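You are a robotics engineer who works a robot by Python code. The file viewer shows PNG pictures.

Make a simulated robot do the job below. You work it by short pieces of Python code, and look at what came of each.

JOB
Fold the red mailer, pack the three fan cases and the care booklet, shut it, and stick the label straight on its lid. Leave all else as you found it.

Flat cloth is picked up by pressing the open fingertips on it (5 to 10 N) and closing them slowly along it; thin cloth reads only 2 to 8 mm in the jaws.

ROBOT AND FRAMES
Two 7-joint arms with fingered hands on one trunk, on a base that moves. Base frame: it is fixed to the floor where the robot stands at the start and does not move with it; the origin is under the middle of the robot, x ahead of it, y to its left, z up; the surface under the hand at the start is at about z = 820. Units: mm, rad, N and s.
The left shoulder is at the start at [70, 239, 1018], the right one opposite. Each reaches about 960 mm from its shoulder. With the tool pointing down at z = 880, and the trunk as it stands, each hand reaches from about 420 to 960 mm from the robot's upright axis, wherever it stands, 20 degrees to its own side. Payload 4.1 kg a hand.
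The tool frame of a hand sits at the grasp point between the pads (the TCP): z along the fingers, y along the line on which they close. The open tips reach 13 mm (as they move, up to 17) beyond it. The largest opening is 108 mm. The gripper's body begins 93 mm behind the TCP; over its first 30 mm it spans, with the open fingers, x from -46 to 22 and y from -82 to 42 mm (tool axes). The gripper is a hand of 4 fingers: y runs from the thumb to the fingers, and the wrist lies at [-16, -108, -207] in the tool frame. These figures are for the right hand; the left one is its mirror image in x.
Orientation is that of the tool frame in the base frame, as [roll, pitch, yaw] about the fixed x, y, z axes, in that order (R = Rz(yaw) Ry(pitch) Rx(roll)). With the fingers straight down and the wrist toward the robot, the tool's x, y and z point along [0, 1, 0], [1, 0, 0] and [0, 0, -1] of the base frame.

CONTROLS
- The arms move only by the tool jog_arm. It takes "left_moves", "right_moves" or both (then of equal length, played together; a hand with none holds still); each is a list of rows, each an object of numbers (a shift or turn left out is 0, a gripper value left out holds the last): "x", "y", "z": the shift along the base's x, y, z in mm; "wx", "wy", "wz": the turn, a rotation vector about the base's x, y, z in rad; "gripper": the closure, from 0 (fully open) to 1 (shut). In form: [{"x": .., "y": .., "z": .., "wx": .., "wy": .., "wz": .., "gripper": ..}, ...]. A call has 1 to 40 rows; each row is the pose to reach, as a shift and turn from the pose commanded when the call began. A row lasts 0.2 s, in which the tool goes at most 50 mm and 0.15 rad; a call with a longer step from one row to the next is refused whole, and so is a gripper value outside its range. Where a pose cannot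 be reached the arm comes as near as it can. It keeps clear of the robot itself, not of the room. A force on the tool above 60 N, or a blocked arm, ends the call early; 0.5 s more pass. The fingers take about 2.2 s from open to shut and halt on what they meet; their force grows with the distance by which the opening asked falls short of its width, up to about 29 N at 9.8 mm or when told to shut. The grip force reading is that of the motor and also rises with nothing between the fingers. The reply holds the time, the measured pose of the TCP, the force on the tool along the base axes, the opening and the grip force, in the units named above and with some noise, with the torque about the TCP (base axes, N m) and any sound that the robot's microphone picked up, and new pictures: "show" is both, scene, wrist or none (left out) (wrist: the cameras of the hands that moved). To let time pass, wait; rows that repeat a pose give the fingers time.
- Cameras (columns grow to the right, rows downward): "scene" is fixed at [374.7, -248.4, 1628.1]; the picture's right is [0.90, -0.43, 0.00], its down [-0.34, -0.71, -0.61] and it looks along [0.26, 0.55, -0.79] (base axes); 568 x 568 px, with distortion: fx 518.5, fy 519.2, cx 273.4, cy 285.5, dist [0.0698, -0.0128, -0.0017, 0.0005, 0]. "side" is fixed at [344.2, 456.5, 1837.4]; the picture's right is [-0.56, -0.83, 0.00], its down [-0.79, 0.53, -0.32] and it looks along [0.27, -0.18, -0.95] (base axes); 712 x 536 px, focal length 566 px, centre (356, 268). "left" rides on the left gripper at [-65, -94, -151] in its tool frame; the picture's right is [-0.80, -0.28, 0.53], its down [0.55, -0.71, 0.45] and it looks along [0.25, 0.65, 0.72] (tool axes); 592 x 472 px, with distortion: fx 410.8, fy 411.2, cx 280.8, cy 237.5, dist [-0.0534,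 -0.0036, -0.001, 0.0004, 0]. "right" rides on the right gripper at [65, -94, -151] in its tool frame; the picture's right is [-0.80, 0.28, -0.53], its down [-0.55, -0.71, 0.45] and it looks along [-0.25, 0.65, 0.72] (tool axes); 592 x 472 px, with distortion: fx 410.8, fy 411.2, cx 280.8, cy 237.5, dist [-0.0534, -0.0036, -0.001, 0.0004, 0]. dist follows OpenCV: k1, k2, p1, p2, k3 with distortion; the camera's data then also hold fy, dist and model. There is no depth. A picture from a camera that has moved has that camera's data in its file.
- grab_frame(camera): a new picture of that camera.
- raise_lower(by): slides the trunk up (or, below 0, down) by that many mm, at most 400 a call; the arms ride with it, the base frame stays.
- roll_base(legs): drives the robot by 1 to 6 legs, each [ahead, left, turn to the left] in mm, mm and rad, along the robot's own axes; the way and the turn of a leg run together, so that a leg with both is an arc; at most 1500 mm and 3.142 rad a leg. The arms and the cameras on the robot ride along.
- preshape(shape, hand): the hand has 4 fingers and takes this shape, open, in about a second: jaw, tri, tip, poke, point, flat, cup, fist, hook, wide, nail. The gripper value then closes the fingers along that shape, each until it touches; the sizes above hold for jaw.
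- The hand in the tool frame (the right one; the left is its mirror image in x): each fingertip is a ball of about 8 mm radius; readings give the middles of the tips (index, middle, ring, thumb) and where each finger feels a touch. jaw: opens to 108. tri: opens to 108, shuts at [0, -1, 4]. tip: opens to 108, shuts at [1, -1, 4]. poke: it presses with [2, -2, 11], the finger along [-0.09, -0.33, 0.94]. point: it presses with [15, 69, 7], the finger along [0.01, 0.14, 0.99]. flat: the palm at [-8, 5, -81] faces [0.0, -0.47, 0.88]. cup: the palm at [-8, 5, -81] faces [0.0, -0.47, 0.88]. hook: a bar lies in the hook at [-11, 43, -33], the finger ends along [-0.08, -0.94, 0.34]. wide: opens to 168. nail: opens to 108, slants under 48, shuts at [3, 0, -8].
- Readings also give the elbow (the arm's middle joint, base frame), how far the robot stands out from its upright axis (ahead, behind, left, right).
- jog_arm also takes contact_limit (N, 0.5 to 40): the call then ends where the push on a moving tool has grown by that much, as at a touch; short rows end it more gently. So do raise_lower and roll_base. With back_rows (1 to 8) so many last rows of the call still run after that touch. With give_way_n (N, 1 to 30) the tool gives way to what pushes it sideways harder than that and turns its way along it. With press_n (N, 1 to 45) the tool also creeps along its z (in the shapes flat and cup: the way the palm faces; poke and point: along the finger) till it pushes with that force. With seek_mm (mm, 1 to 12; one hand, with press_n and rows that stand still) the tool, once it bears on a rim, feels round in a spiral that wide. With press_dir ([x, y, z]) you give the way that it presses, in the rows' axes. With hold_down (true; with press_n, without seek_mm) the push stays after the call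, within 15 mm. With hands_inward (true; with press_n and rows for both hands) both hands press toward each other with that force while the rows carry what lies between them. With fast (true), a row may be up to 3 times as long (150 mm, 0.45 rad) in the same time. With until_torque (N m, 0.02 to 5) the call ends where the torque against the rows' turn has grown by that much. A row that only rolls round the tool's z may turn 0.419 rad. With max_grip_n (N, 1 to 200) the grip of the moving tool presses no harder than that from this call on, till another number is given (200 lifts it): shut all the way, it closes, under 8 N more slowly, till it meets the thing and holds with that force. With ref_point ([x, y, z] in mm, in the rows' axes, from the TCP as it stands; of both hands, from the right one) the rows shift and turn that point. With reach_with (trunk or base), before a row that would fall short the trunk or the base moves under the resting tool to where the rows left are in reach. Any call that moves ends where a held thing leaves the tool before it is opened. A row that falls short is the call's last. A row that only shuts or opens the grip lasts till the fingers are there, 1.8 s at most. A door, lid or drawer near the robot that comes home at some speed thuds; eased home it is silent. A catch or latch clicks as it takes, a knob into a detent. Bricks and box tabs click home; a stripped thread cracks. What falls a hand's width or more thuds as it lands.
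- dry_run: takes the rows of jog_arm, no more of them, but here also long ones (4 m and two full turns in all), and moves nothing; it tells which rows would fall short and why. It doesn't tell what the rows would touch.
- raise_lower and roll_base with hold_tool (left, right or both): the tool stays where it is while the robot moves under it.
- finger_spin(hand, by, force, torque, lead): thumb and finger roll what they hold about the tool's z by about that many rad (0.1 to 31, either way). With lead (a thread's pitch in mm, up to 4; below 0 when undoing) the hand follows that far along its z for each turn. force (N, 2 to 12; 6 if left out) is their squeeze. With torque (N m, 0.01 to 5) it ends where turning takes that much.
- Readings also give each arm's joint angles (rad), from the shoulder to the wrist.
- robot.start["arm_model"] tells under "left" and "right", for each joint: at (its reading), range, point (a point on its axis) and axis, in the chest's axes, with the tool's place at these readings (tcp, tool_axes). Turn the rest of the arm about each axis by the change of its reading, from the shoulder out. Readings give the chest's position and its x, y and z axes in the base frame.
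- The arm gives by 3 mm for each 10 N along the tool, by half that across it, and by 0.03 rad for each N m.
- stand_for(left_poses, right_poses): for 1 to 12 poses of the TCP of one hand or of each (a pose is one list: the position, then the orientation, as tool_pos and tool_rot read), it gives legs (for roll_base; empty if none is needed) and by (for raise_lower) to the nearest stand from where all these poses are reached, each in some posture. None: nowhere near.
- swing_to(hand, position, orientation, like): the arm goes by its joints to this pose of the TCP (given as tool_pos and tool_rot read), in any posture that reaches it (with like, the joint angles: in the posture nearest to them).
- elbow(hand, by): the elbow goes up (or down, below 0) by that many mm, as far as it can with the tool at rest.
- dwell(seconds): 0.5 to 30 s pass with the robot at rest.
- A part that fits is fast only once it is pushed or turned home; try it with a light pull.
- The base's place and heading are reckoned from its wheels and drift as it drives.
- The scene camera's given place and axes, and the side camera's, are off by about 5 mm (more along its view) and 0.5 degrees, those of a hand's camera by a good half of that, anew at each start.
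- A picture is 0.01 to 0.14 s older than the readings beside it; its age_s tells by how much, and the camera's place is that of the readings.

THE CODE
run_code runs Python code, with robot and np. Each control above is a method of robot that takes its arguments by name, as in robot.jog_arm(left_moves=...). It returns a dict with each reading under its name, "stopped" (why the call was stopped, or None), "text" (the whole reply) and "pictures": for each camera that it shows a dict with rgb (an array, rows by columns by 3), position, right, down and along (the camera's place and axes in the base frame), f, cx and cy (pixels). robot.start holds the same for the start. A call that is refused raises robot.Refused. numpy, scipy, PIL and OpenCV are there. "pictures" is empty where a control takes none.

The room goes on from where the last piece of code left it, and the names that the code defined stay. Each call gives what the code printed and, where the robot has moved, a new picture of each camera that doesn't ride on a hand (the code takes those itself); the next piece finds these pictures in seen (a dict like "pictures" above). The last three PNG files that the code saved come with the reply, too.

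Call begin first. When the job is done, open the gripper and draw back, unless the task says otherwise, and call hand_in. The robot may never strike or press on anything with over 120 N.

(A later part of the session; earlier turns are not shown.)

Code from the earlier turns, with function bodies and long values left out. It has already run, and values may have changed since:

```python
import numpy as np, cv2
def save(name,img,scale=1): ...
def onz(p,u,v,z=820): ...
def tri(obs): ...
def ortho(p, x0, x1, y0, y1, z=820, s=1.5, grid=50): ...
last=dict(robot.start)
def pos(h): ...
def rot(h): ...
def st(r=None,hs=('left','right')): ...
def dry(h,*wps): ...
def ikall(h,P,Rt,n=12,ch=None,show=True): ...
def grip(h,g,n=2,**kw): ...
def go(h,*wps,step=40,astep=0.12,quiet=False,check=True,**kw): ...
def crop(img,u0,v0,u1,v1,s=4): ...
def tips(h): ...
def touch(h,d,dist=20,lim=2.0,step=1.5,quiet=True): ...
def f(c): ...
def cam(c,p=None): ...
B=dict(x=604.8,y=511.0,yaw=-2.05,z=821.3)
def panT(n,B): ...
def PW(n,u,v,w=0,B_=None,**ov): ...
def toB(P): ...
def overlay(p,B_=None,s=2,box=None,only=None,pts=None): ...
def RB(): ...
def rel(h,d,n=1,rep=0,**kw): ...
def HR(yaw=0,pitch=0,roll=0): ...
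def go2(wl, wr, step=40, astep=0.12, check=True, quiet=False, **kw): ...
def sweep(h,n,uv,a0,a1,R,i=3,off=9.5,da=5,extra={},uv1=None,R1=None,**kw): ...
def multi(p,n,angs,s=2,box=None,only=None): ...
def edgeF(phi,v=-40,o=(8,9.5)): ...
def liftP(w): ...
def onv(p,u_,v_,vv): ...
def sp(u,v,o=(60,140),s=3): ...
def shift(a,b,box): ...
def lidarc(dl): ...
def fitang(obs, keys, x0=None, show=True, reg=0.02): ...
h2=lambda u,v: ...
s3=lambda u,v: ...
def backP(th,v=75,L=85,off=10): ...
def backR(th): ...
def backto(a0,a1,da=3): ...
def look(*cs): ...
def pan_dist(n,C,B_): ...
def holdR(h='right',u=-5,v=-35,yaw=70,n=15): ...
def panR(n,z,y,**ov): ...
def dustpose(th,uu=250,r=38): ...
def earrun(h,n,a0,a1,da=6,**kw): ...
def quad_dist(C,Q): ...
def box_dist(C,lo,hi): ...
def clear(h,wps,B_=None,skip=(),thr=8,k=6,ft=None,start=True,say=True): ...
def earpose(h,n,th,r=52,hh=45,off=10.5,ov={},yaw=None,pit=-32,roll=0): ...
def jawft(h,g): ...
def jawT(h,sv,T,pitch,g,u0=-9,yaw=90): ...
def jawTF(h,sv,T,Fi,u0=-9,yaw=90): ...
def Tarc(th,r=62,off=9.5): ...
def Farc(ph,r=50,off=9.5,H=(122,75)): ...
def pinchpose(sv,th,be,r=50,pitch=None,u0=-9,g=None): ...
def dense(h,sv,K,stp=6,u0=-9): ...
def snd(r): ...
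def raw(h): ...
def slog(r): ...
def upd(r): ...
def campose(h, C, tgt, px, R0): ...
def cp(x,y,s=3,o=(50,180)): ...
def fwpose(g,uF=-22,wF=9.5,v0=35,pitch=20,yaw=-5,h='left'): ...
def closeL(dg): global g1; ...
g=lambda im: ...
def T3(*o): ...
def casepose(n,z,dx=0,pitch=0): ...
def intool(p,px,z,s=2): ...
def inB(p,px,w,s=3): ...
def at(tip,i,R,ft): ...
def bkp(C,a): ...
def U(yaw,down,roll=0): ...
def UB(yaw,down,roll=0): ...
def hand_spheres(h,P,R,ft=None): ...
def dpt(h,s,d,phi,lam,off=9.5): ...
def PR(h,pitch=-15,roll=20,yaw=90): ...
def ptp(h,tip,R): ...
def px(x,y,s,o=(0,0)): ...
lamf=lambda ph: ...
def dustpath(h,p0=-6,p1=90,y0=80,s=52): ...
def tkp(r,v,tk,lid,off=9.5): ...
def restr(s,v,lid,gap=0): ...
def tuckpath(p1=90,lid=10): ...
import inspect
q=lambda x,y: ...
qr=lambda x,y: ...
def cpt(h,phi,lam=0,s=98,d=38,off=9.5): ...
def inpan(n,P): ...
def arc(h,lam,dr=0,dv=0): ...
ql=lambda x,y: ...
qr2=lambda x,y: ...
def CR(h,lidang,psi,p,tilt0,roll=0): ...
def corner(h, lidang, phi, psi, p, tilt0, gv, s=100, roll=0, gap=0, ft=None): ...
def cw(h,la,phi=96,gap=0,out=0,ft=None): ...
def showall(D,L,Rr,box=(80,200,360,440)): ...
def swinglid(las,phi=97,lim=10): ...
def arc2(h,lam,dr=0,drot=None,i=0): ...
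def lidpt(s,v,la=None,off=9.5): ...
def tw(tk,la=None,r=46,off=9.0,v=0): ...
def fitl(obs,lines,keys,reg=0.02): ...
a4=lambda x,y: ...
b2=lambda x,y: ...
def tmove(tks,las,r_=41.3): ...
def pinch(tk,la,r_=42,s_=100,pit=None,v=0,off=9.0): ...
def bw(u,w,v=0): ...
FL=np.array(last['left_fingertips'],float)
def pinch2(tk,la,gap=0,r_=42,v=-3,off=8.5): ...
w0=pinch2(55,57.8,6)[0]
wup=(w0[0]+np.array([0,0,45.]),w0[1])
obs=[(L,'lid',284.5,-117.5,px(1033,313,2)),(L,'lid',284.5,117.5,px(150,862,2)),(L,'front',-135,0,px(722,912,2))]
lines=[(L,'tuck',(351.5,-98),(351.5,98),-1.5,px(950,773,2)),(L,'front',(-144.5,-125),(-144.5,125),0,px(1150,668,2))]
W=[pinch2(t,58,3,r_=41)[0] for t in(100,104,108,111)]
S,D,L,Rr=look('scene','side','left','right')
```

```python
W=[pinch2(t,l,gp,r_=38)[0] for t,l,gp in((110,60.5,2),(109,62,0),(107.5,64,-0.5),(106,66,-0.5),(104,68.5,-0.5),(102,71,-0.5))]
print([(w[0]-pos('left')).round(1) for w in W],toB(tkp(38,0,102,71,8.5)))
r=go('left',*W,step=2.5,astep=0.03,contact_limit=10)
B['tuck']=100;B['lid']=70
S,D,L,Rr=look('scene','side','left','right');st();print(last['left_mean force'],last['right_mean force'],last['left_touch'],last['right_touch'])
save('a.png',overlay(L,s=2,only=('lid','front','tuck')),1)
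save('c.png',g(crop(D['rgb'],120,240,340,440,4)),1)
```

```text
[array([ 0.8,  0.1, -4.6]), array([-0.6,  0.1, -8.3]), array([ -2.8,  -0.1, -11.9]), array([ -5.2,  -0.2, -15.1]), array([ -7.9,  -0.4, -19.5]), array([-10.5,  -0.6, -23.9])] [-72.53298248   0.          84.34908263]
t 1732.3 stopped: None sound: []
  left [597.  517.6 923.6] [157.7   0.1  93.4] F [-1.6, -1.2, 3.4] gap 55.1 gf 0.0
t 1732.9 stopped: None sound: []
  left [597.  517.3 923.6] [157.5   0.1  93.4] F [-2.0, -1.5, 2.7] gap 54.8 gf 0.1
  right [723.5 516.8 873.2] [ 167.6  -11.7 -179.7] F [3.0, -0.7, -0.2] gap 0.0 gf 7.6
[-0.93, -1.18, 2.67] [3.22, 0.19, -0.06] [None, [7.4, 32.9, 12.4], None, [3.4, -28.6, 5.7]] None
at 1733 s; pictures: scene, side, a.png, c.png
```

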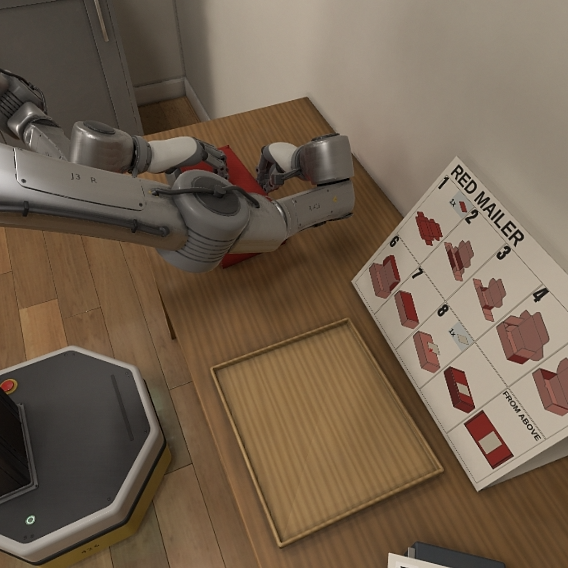

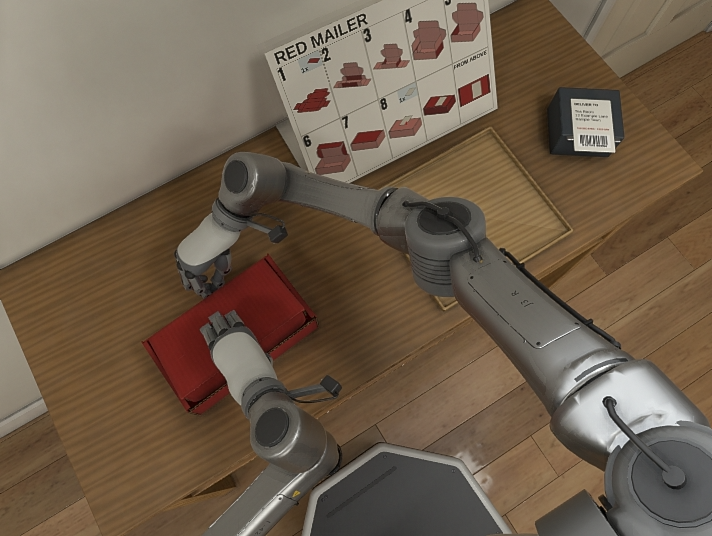

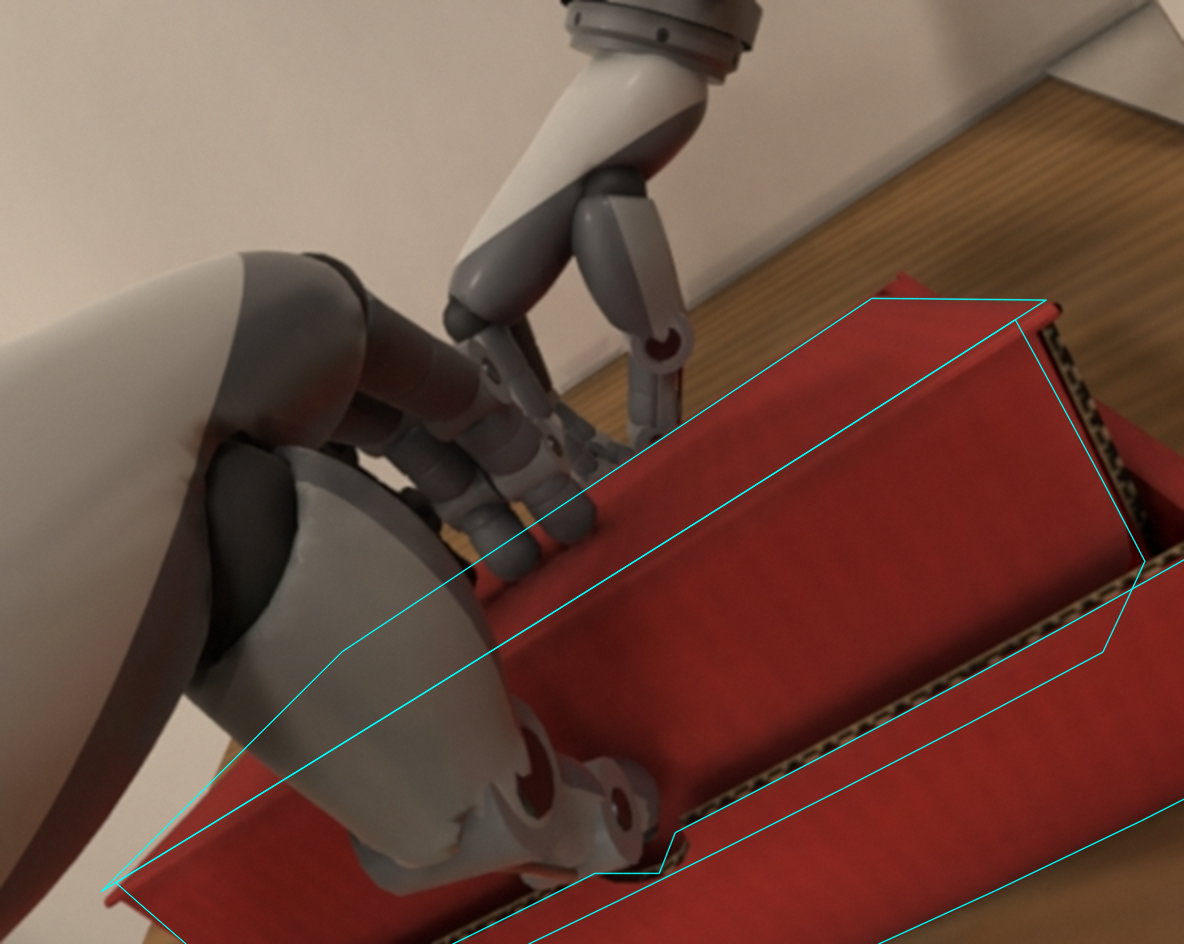

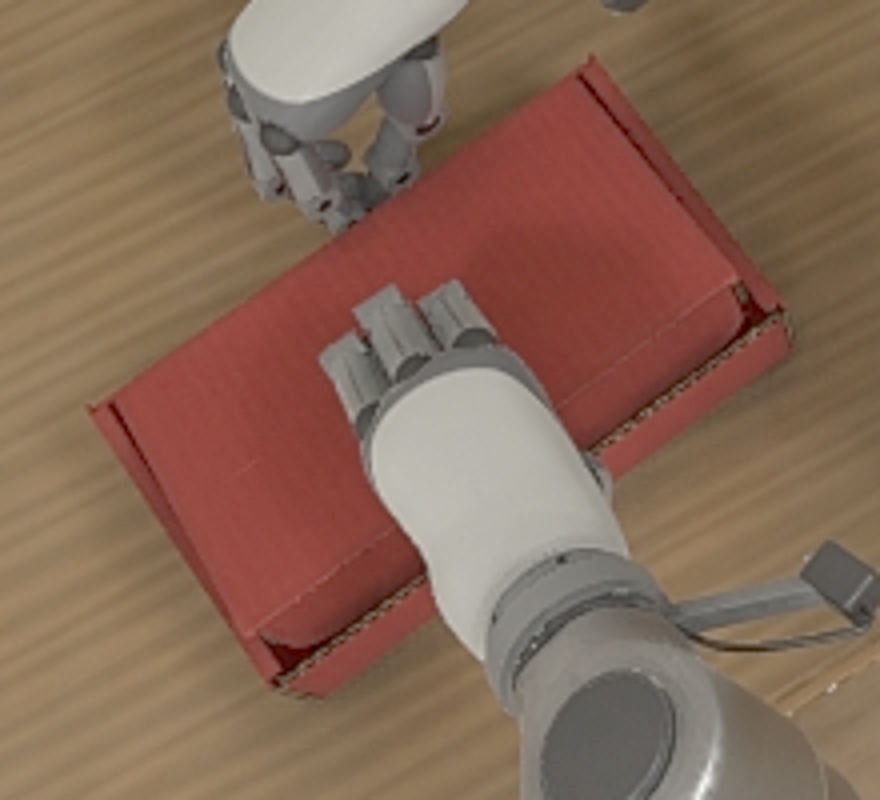

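```python
B['lid']=71
Rp=rot('left')
def fpt(s_,la,off=8.5): return (lidpt(s_,4,la,off)-Rp.apply(FL[1]),Rp)
print((inpan('lid',tips('left')[1])-[144.5,0,0]).round(1))
W=[fpt(100,71,10.5),fpt(114,71,10.5),fpt(114,74),fpt(114,78),fpt(114,82),fpt(114,86),fpt(114,89)]
for w,la in zip(W,(71,71,74,78,82,86,89)): print(la,toB(w[0]+Rp.apply(FL[3])).round(0),clear('left',[w],{**B,'lid':la,'tuck':90+(91-la)/2},ft=FL,start=False,say=False,thr=8))
r=go('left',*W[:2],step=3,contact_limit=6)
print(last['left_touch'])
if not r['stopped']: r=go('left',*W[2:],step=3,contact_limit=12)
B['lid']=88;B['tuck']=91
S,D,L,Rr=look('scene','side','left','right');st();print(last['left_mean force'],last['right_mean force'],last['left_touch'],last['right_touch'],toB(tips('left')).round(1))
save('a.png',overlay(L,s=2,only=('lid','front')),1)
save('c.png',g(crop(D['rgb'],120,240,340,440,4)),1)
```

```text
[86.4  3.  -9.9]
71 [-83.  -3.  91.] {'lid': (1.0, 'tip0', 1.0)}
71 [-97.  -3.  96.] {'lid': (1.0, 'tip0', 1.0)}
74 [-100.   -3.   88.] {'lid': (-1.0, 'tip0', 1.0)}
78 [-102.   -3.   81.] {'lid': (-1.0, 'tip1', 0.0)}
82 [-104.   -3.   73.] {'lid': (-1.0, 'tip1', 0.0)}
86 [-106.   -3.   65.] {'lid': (-1.0, 'tip1', 1.0)}
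89 [-107.   -3.   59.] {'lid': (-1.0, 'tip1', 1.0)}
t 1737.7 stopped: None sound: []
  left [571.5 516.6 931.4] [157.    0.3  93.4] F [0.7, 0.5, 0.9] gap 53.5 gf 0.0
[None, [8.7, 32.5, 11.8], None, None]
t 1741.1 stopped: None sound: []
  left [560.6 514.6 896.8] [157.5   0.1  93.4] F [0.4, 0.8, 2.2] gap 53.5 gf 0.0
t 1741.7 stopped: None sound: []
  left [560.5 514.5 896.8] [157.5   0.1  93.4] F [0.2, 0.5, 2.7] gap 53.8 gf 0.2
  right [722.8 517.8 872.6] [ 167.6  -11.7 -179.6] F [-0.5, 0.3, -0.5] gap 0.0 gf 7.5
[-0.16, 0.73, 2.34] [-0.24, 0.09, 0.08] [None, [11.0, 32.6, 13.1], None, None] None [[ -41.9  -16.6   85.5]
 [ -42.8    1.5   85.4]
 [ -42.2   19.4   89. ]
 [-107.    -4.6   59.6]]
at 1742 s; pictures: scene, side, a.png, c.png
```

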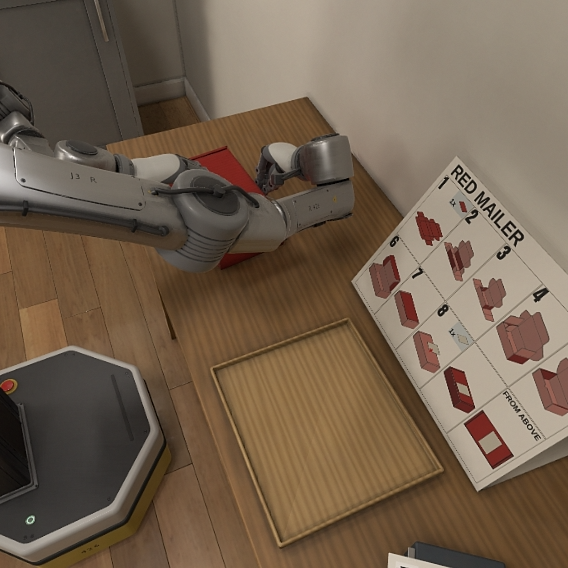

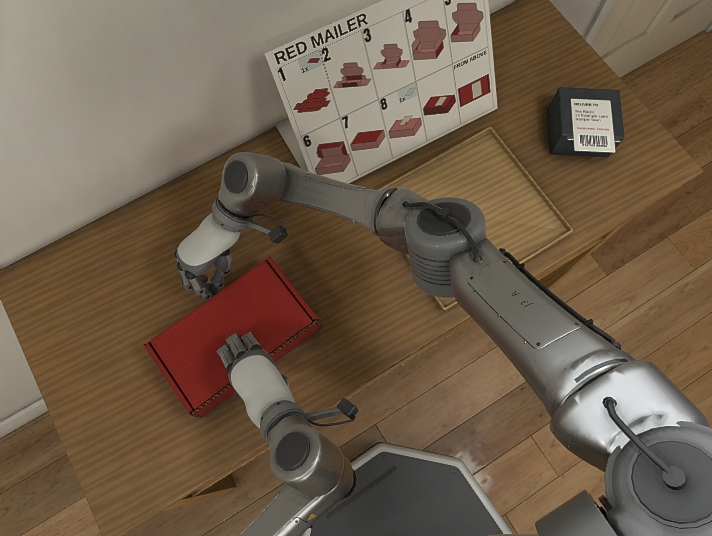

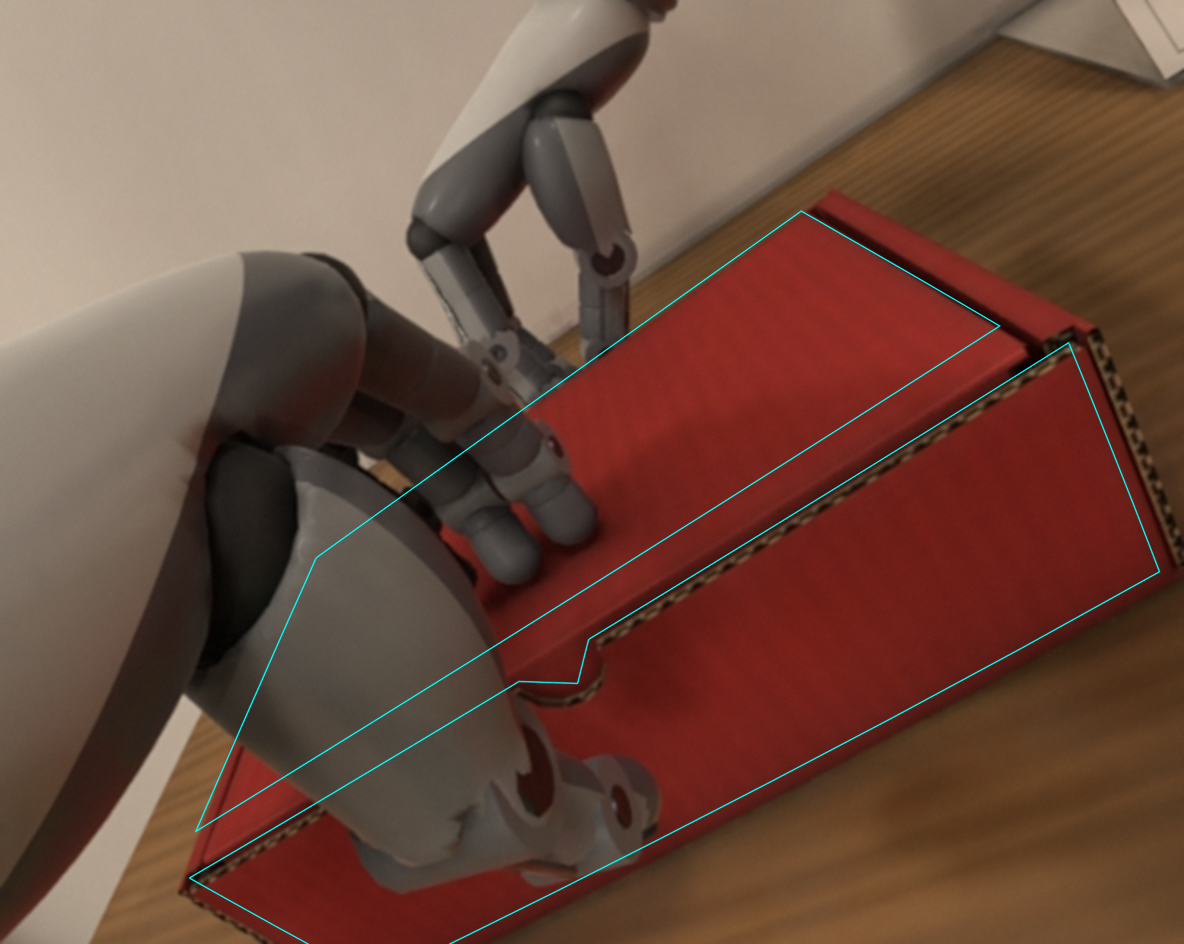

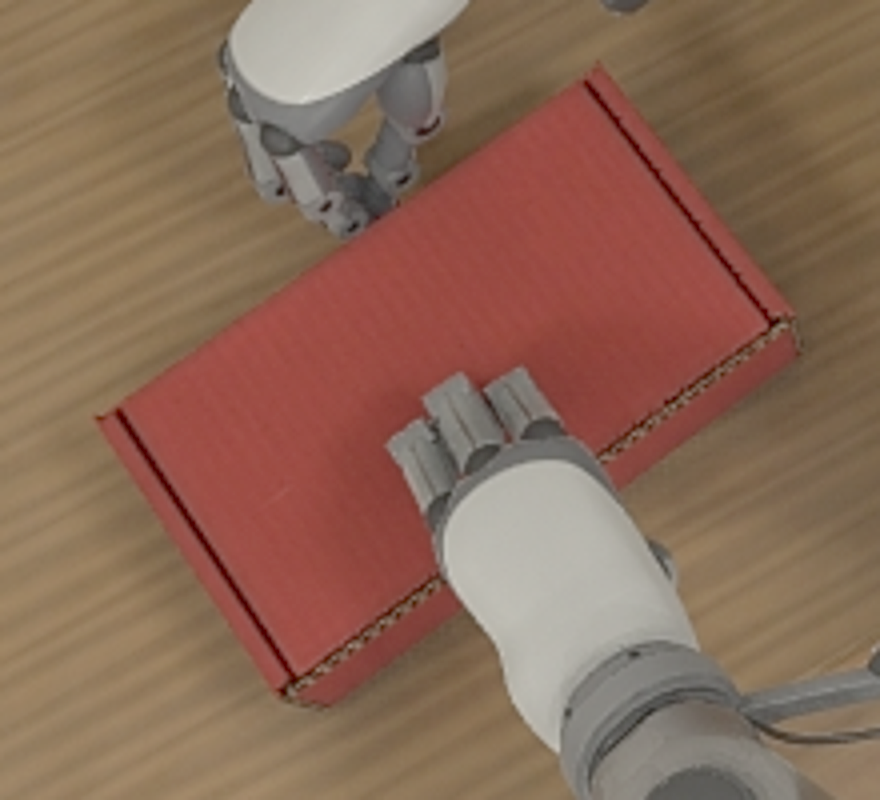

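```python
for k in range(4):
    r=touch('left',[0,0,-1],3,lim=7,step=1.0);upd(robot.dwell(seconds=0.5))
    print(k,r['stopped'],toB(tips('left')[1]).round(1),last['left_mean force'],last['left_touch'])
    if r['stopped'] or last['left_mean force'][2]>7: break
upd(robot.dwell(seconds=4));print(last['left_mean force'])
L1,=look('left')
save('a.png',g(crop(L1['rgb'],192,60,592,420,3)),1)
```

```text
0 None [-42.4   3.7  81. ] [0.24, -0.53, 2.26] [None, [11.0, 34.6, 13.0], None, None]
1 None [-41.9   3.1  78.3] [-0.31, -0.02, 4.07] [None, [10.8, 34.3, 13.3], None, None]
2 None [-41.7   4.8  79.8] [-0.79, 1.15, 9.48] [None, [9.3, 34.4, 13.1], None, None]
[-0.18, 1.06, 9.53]
at 1754 s; pictures: scene, side, a.png
```

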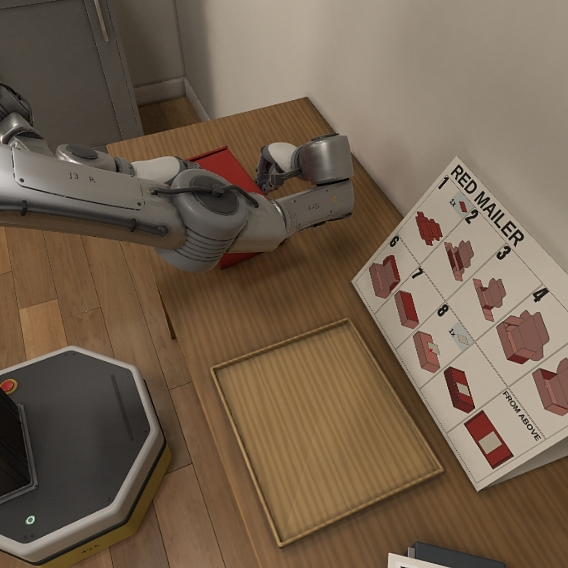

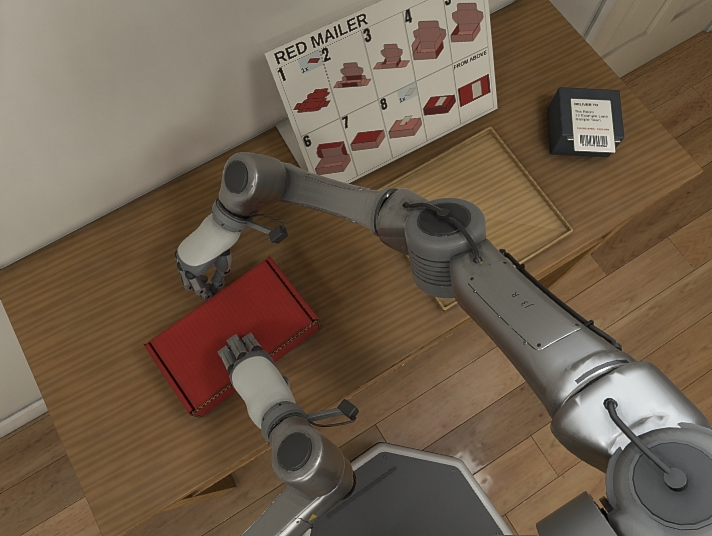

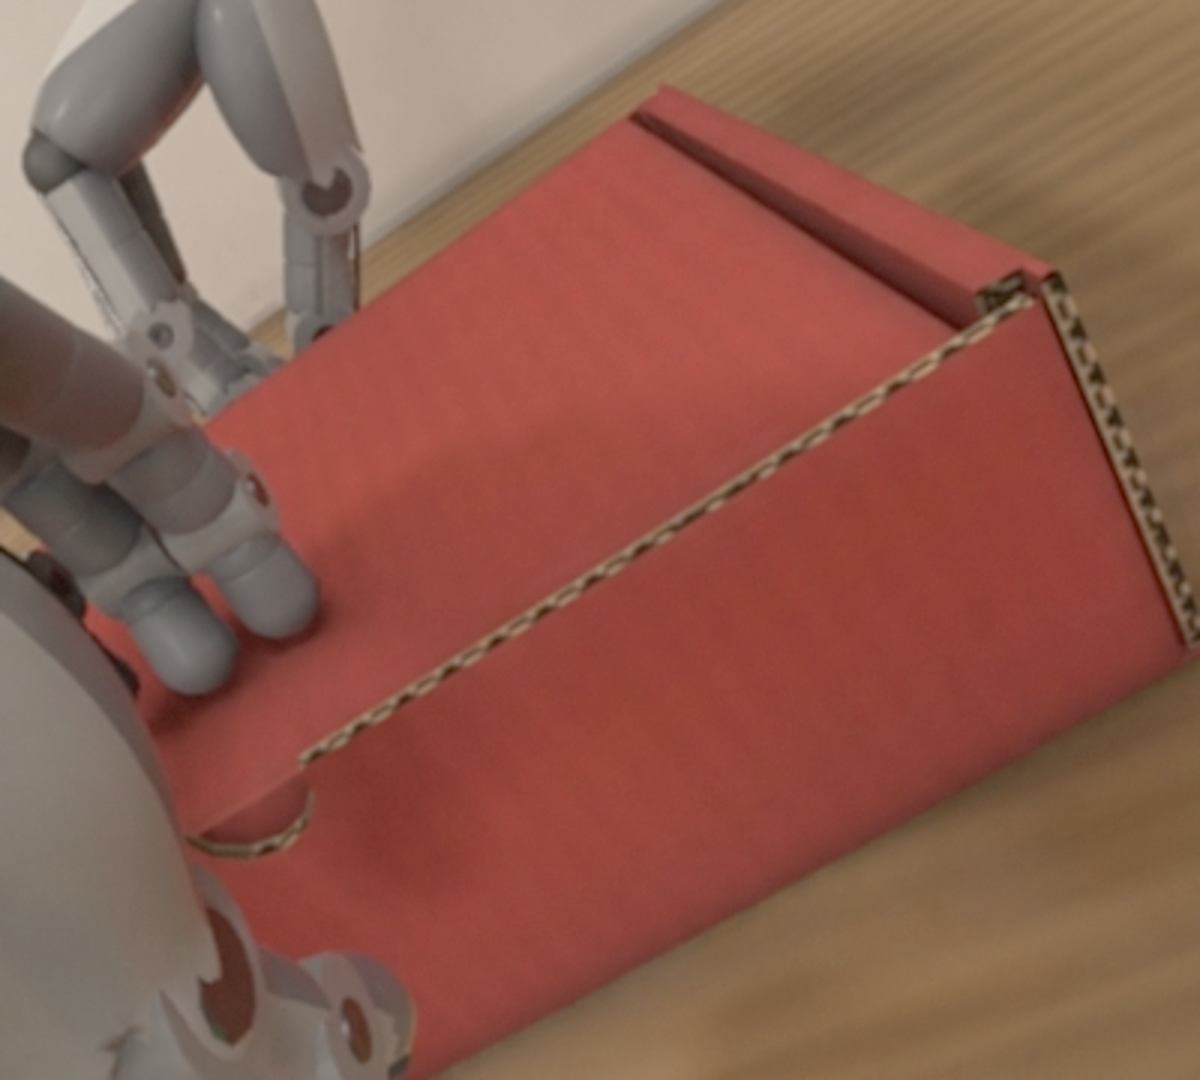

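```python
r=rel('left',[0,0,10],5,1);upd(robot.dwell(seconds=0.6));print(last['left_touch'],last['left_mean force'],toB(tips('left')[1]).round(1))
r=rel('left',[0,0,20],4,0)
r=go('right',(pos('right')+RB().apply([20,0,0]),None),(pos('right')+RB().apply([22,0,70]),None),(pos('right')+RB().apply([-20,-80,150]),PR('right',-8,0,70)),step=20)
upd(robot.dwell(seconds=3))
S,D,L,Rr=look('scene','side','left','right');st()
save('a.png',g(crop(L['rgb'],92,100,592,472,2)),1)
save('b.png',g(Rr['rgb']),2)
save('c.png',g(crop(D['rgb'],120,240,340,440,4)),1)
```

```text
None [0.17, -0.05, 0.22] [-43.3   1.7  83.5]
t 1763.2 stopped: None sound: []
  right [ 708.2  436.3 1022. ] [171.9  -0.1 163.6] F [-0.1, -0.1, -0.2] gap 0.0 gf 7.6
t 1766.9 stopped: None sound: []
  left [560.  512.8 917.2] [157.8  -0.2  93.5] F [0.0, -0.3, 0.0] gap 54.1 gf 0.0
  right [ 708.1  436.1 1022.1] [171.9  -0.1 163.6] F [-0.2, -0.1, 0.4] gap 0.0 gf 8.3
at 1767 s; pictures: scene, side, a.png, b.png, c.png
```

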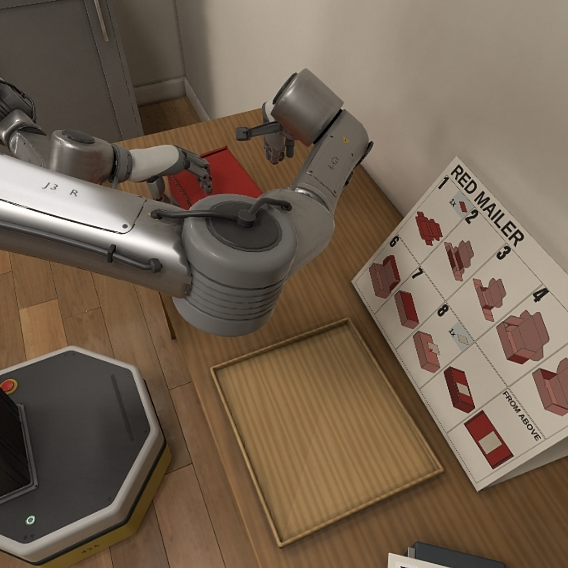

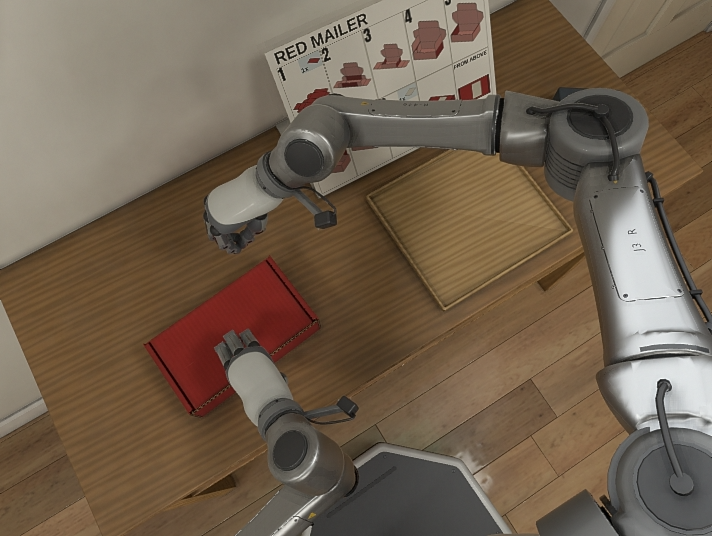

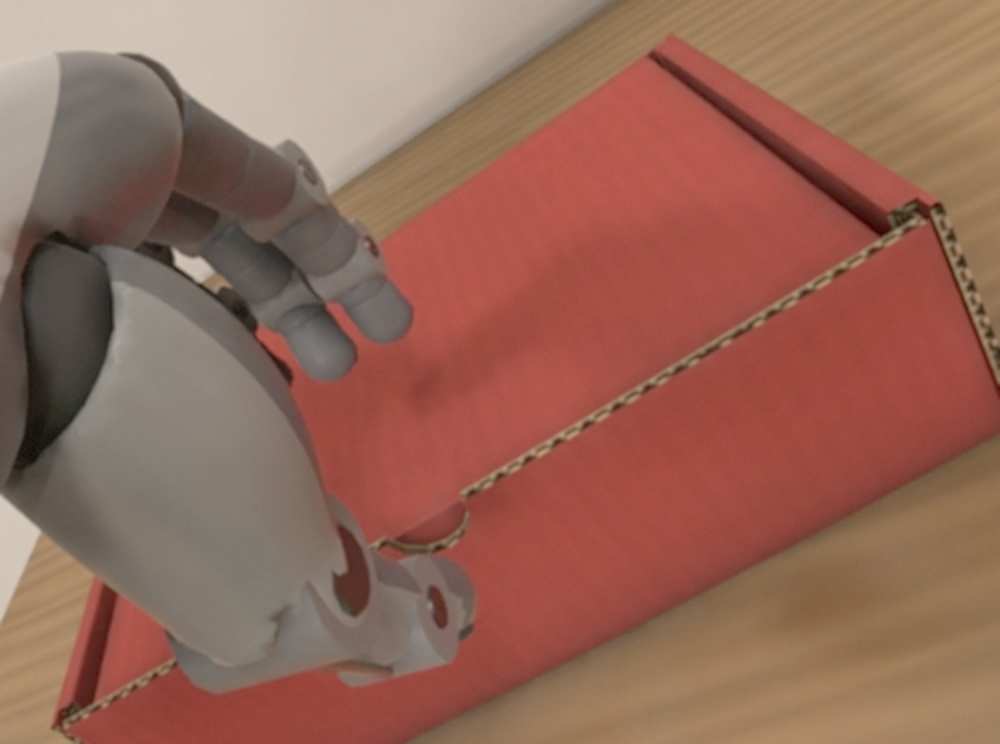

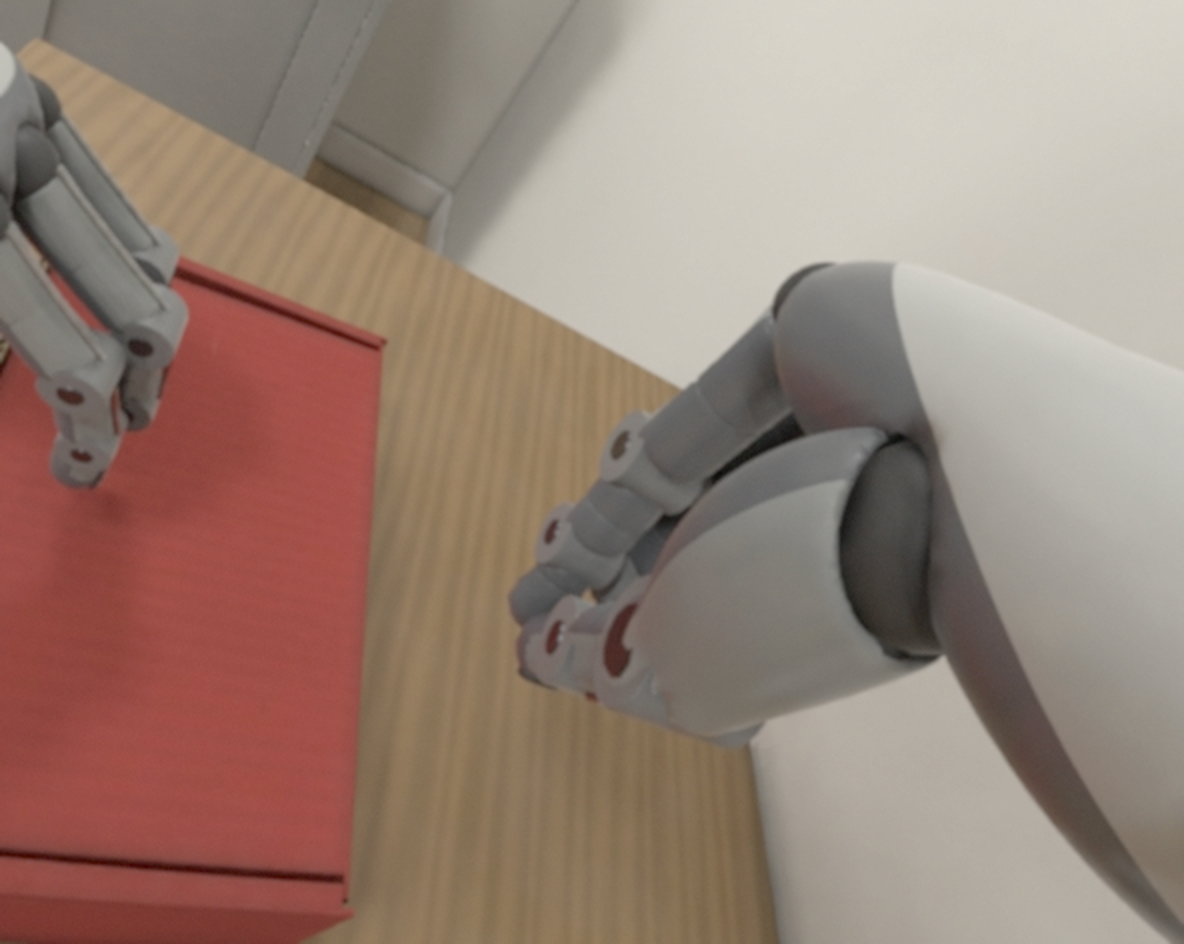

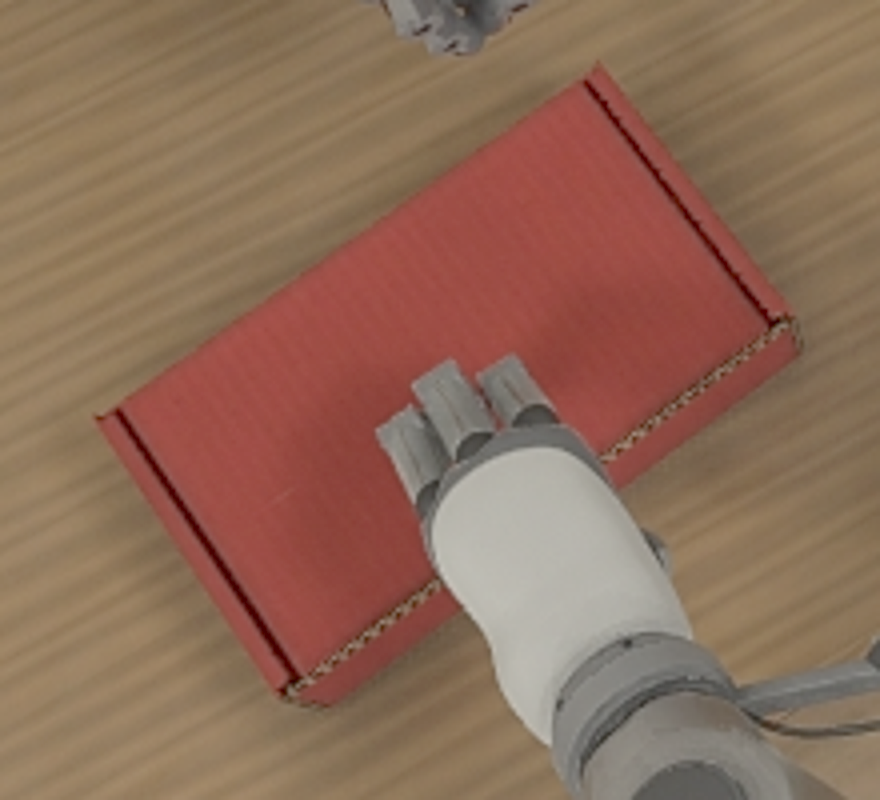

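```python
B['lid']=92.3;B['tuck']=88;B['x']=631.5
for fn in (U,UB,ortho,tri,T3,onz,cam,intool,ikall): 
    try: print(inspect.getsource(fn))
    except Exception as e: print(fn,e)
r=go2([(np.array([480,690,1050.]),HR(-15,-20,0))],[(np.array([560,300,1060.]),HR(20,-15,0))],step=30,astep=0.1)
S,D,L,Rr=look('scene','side','left','right');st()
print(last['right_joint angles'],last['left_joint angles'])
save('a.png',crop(D['rgb'],530,70,650,175,8),1)
save('b.png',Rr['rgb'],2)
```

```text
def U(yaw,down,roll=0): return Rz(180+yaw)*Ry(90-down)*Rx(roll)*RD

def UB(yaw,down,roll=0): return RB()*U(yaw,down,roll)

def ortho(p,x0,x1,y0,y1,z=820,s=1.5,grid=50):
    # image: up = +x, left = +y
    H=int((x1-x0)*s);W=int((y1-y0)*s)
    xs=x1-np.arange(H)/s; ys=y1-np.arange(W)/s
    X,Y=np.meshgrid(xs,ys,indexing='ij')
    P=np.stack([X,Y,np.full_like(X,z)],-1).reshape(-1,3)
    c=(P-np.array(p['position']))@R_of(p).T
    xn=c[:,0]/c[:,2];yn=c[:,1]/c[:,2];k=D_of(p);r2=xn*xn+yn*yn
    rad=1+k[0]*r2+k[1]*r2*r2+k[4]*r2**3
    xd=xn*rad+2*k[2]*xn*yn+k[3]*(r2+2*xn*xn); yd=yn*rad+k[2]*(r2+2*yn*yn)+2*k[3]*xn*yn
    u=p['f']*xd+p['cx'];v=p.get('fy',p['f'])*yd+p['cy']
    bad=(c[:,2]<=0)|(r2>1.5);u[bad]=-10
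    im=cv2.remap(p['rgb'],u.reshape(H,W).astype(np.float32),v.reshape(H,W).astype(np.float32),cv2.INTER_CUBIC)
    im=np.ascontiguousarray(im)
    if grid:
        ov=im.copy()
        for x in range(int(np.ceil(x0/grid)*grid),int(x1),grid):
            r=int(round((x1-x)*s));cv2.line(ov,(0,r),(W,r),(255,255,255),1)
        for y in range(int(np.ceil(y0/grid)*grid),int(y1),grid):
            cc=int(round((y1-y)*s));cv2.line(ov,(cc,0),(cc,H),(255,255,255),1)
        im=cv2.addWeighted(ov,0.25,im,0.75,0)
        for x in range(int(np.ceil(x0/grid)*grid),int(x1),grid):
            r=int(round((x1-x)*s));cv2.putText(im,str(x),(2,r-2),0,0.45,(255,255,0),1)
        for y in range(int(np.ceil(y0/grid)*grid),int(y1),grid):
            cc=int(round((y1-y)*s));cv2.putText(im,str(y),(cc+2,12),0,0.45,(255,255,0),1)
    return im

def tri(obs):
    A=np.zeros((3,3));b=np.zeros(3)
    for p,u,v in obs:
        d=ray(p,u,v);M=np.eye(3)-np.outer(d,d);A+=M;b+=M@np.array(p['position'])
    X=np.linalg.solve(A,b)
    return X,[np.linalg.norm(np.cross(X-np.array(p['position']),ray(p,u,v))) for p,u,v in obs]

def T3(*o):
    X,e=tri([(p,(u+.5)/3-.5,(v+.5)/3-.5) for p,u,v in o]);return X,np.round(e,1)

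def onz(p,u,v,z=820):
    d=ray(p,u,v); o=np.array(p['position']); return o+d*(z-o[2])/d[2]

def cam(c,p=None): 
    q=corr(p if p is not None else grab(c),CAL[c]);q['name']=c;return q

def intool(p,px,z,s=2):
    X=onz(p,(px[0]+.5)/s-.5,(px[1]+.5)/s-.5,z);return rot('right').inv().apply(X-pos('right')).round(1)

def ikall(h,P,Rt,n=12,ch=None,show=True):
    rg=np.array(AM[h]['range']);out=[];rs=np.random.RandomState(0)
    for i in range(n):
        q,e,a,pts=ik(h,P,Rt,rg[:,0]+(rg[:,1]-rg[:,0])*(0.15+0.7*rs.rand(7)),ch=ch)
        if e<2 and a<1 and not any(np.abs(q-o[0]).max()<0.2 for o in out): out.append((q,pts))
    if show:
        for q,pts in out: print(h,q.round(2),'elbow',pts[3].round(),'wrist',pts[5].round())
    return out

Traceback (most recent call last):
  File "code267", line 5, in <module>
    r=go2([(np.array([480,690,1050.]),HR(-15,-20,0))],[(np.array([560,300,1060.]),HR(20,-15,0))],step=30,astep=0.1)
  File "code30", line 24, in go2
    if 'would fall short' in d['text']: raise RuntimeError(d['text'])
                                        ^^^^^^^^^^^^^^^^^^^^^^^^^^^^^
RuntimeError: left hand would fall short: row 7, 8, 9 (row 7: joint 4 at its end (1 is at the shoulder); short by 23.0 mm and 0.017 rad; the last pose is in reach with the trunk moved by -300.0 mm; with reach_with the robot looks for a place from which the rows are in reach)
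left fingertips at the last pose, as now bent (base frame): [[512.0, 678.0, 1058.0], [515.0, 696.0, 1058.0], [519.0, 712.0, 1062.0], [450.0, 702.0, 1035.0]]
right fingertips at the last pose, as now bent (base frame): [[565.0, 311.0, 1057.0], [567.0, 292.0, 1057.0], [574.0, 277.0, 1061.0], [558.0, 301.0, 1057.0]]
at 1769 s; pictures: scene, side
```

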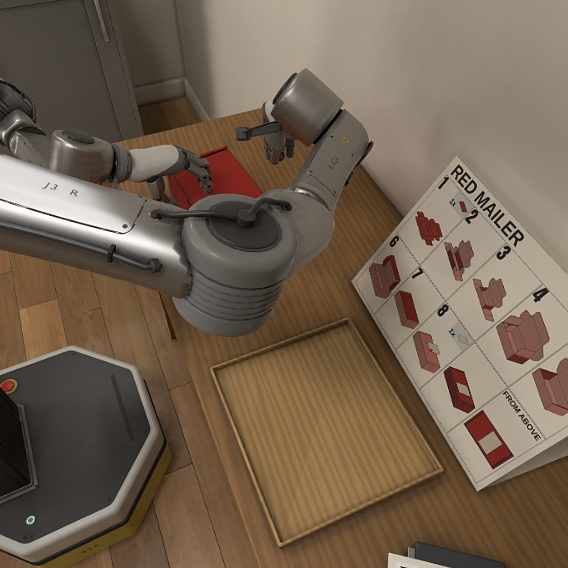

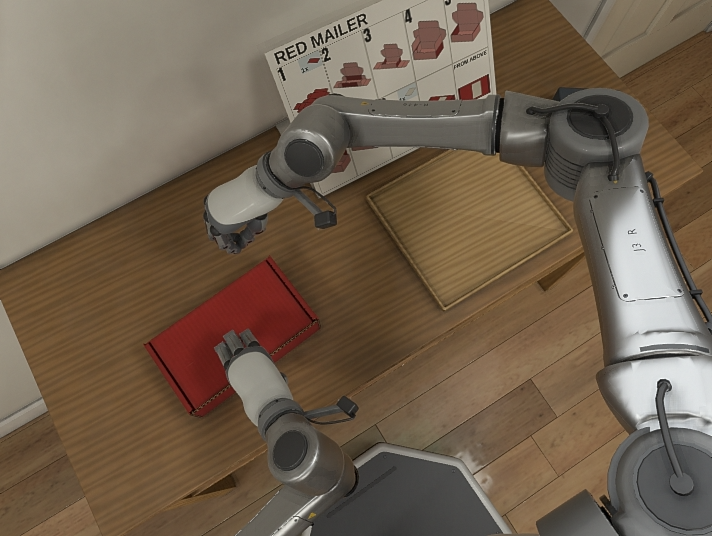

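```python
r=go2([(np.array([590,680,1050.]),HR(-15,-25,0))],[(np.array([590,300,1060.]),HR(10,-25,0))],step=30,astep=0.1)
r=upd(robot.roll_base(legs=[[0,-400,0]]));print(r['stopped'],r['robot x, y, heading'])
S,D,L,Rr=look('scene','side','left','right');st()
print(last['right_joint angles'],last['left_joint angles'])
save('a.png',crop(D['rgb'],530,70,650,175,8),1)
save('b.png',Rr['rgb'],2)
save('c.png',L['rgb'],2)
```

```text
t 1774.2 stopped: None sound: []
  left [ 591.9  682.7 1050.1] [155.3   0.3  78.5] F [0.2, 0.6, -0.7] gap 53.9 gf 0.2
  right [ 589.2  300.  1060.1] [154.9   0.1 103.8] F [-0.3, 0.6, 0.7] gap 0.0 gf 8.2
None [72.5, 99.9, -0.007]
t 1778.0 stopped: None sound: []
  left [ 586.9  277.9 1049.8] [155.2   0.3  78.3] F [0.0, 0.1, -0.4] gap 53.9 gf 0.0
  right [ 583.5 -104.1 1060.3] [155.    0.1 103.4] F [0.0, -0.1, 0.0] gap 0.0 gf 7.4
[0.017, 0.206, 0.19, 2.402, -2.655, 1.363, 3.011] [0.321, 0.979, -0.955, 2.47, -0.209, -1.232, 1.251]
at 1778 s; pictures: scene, side, a.png, b.png, c.png
```

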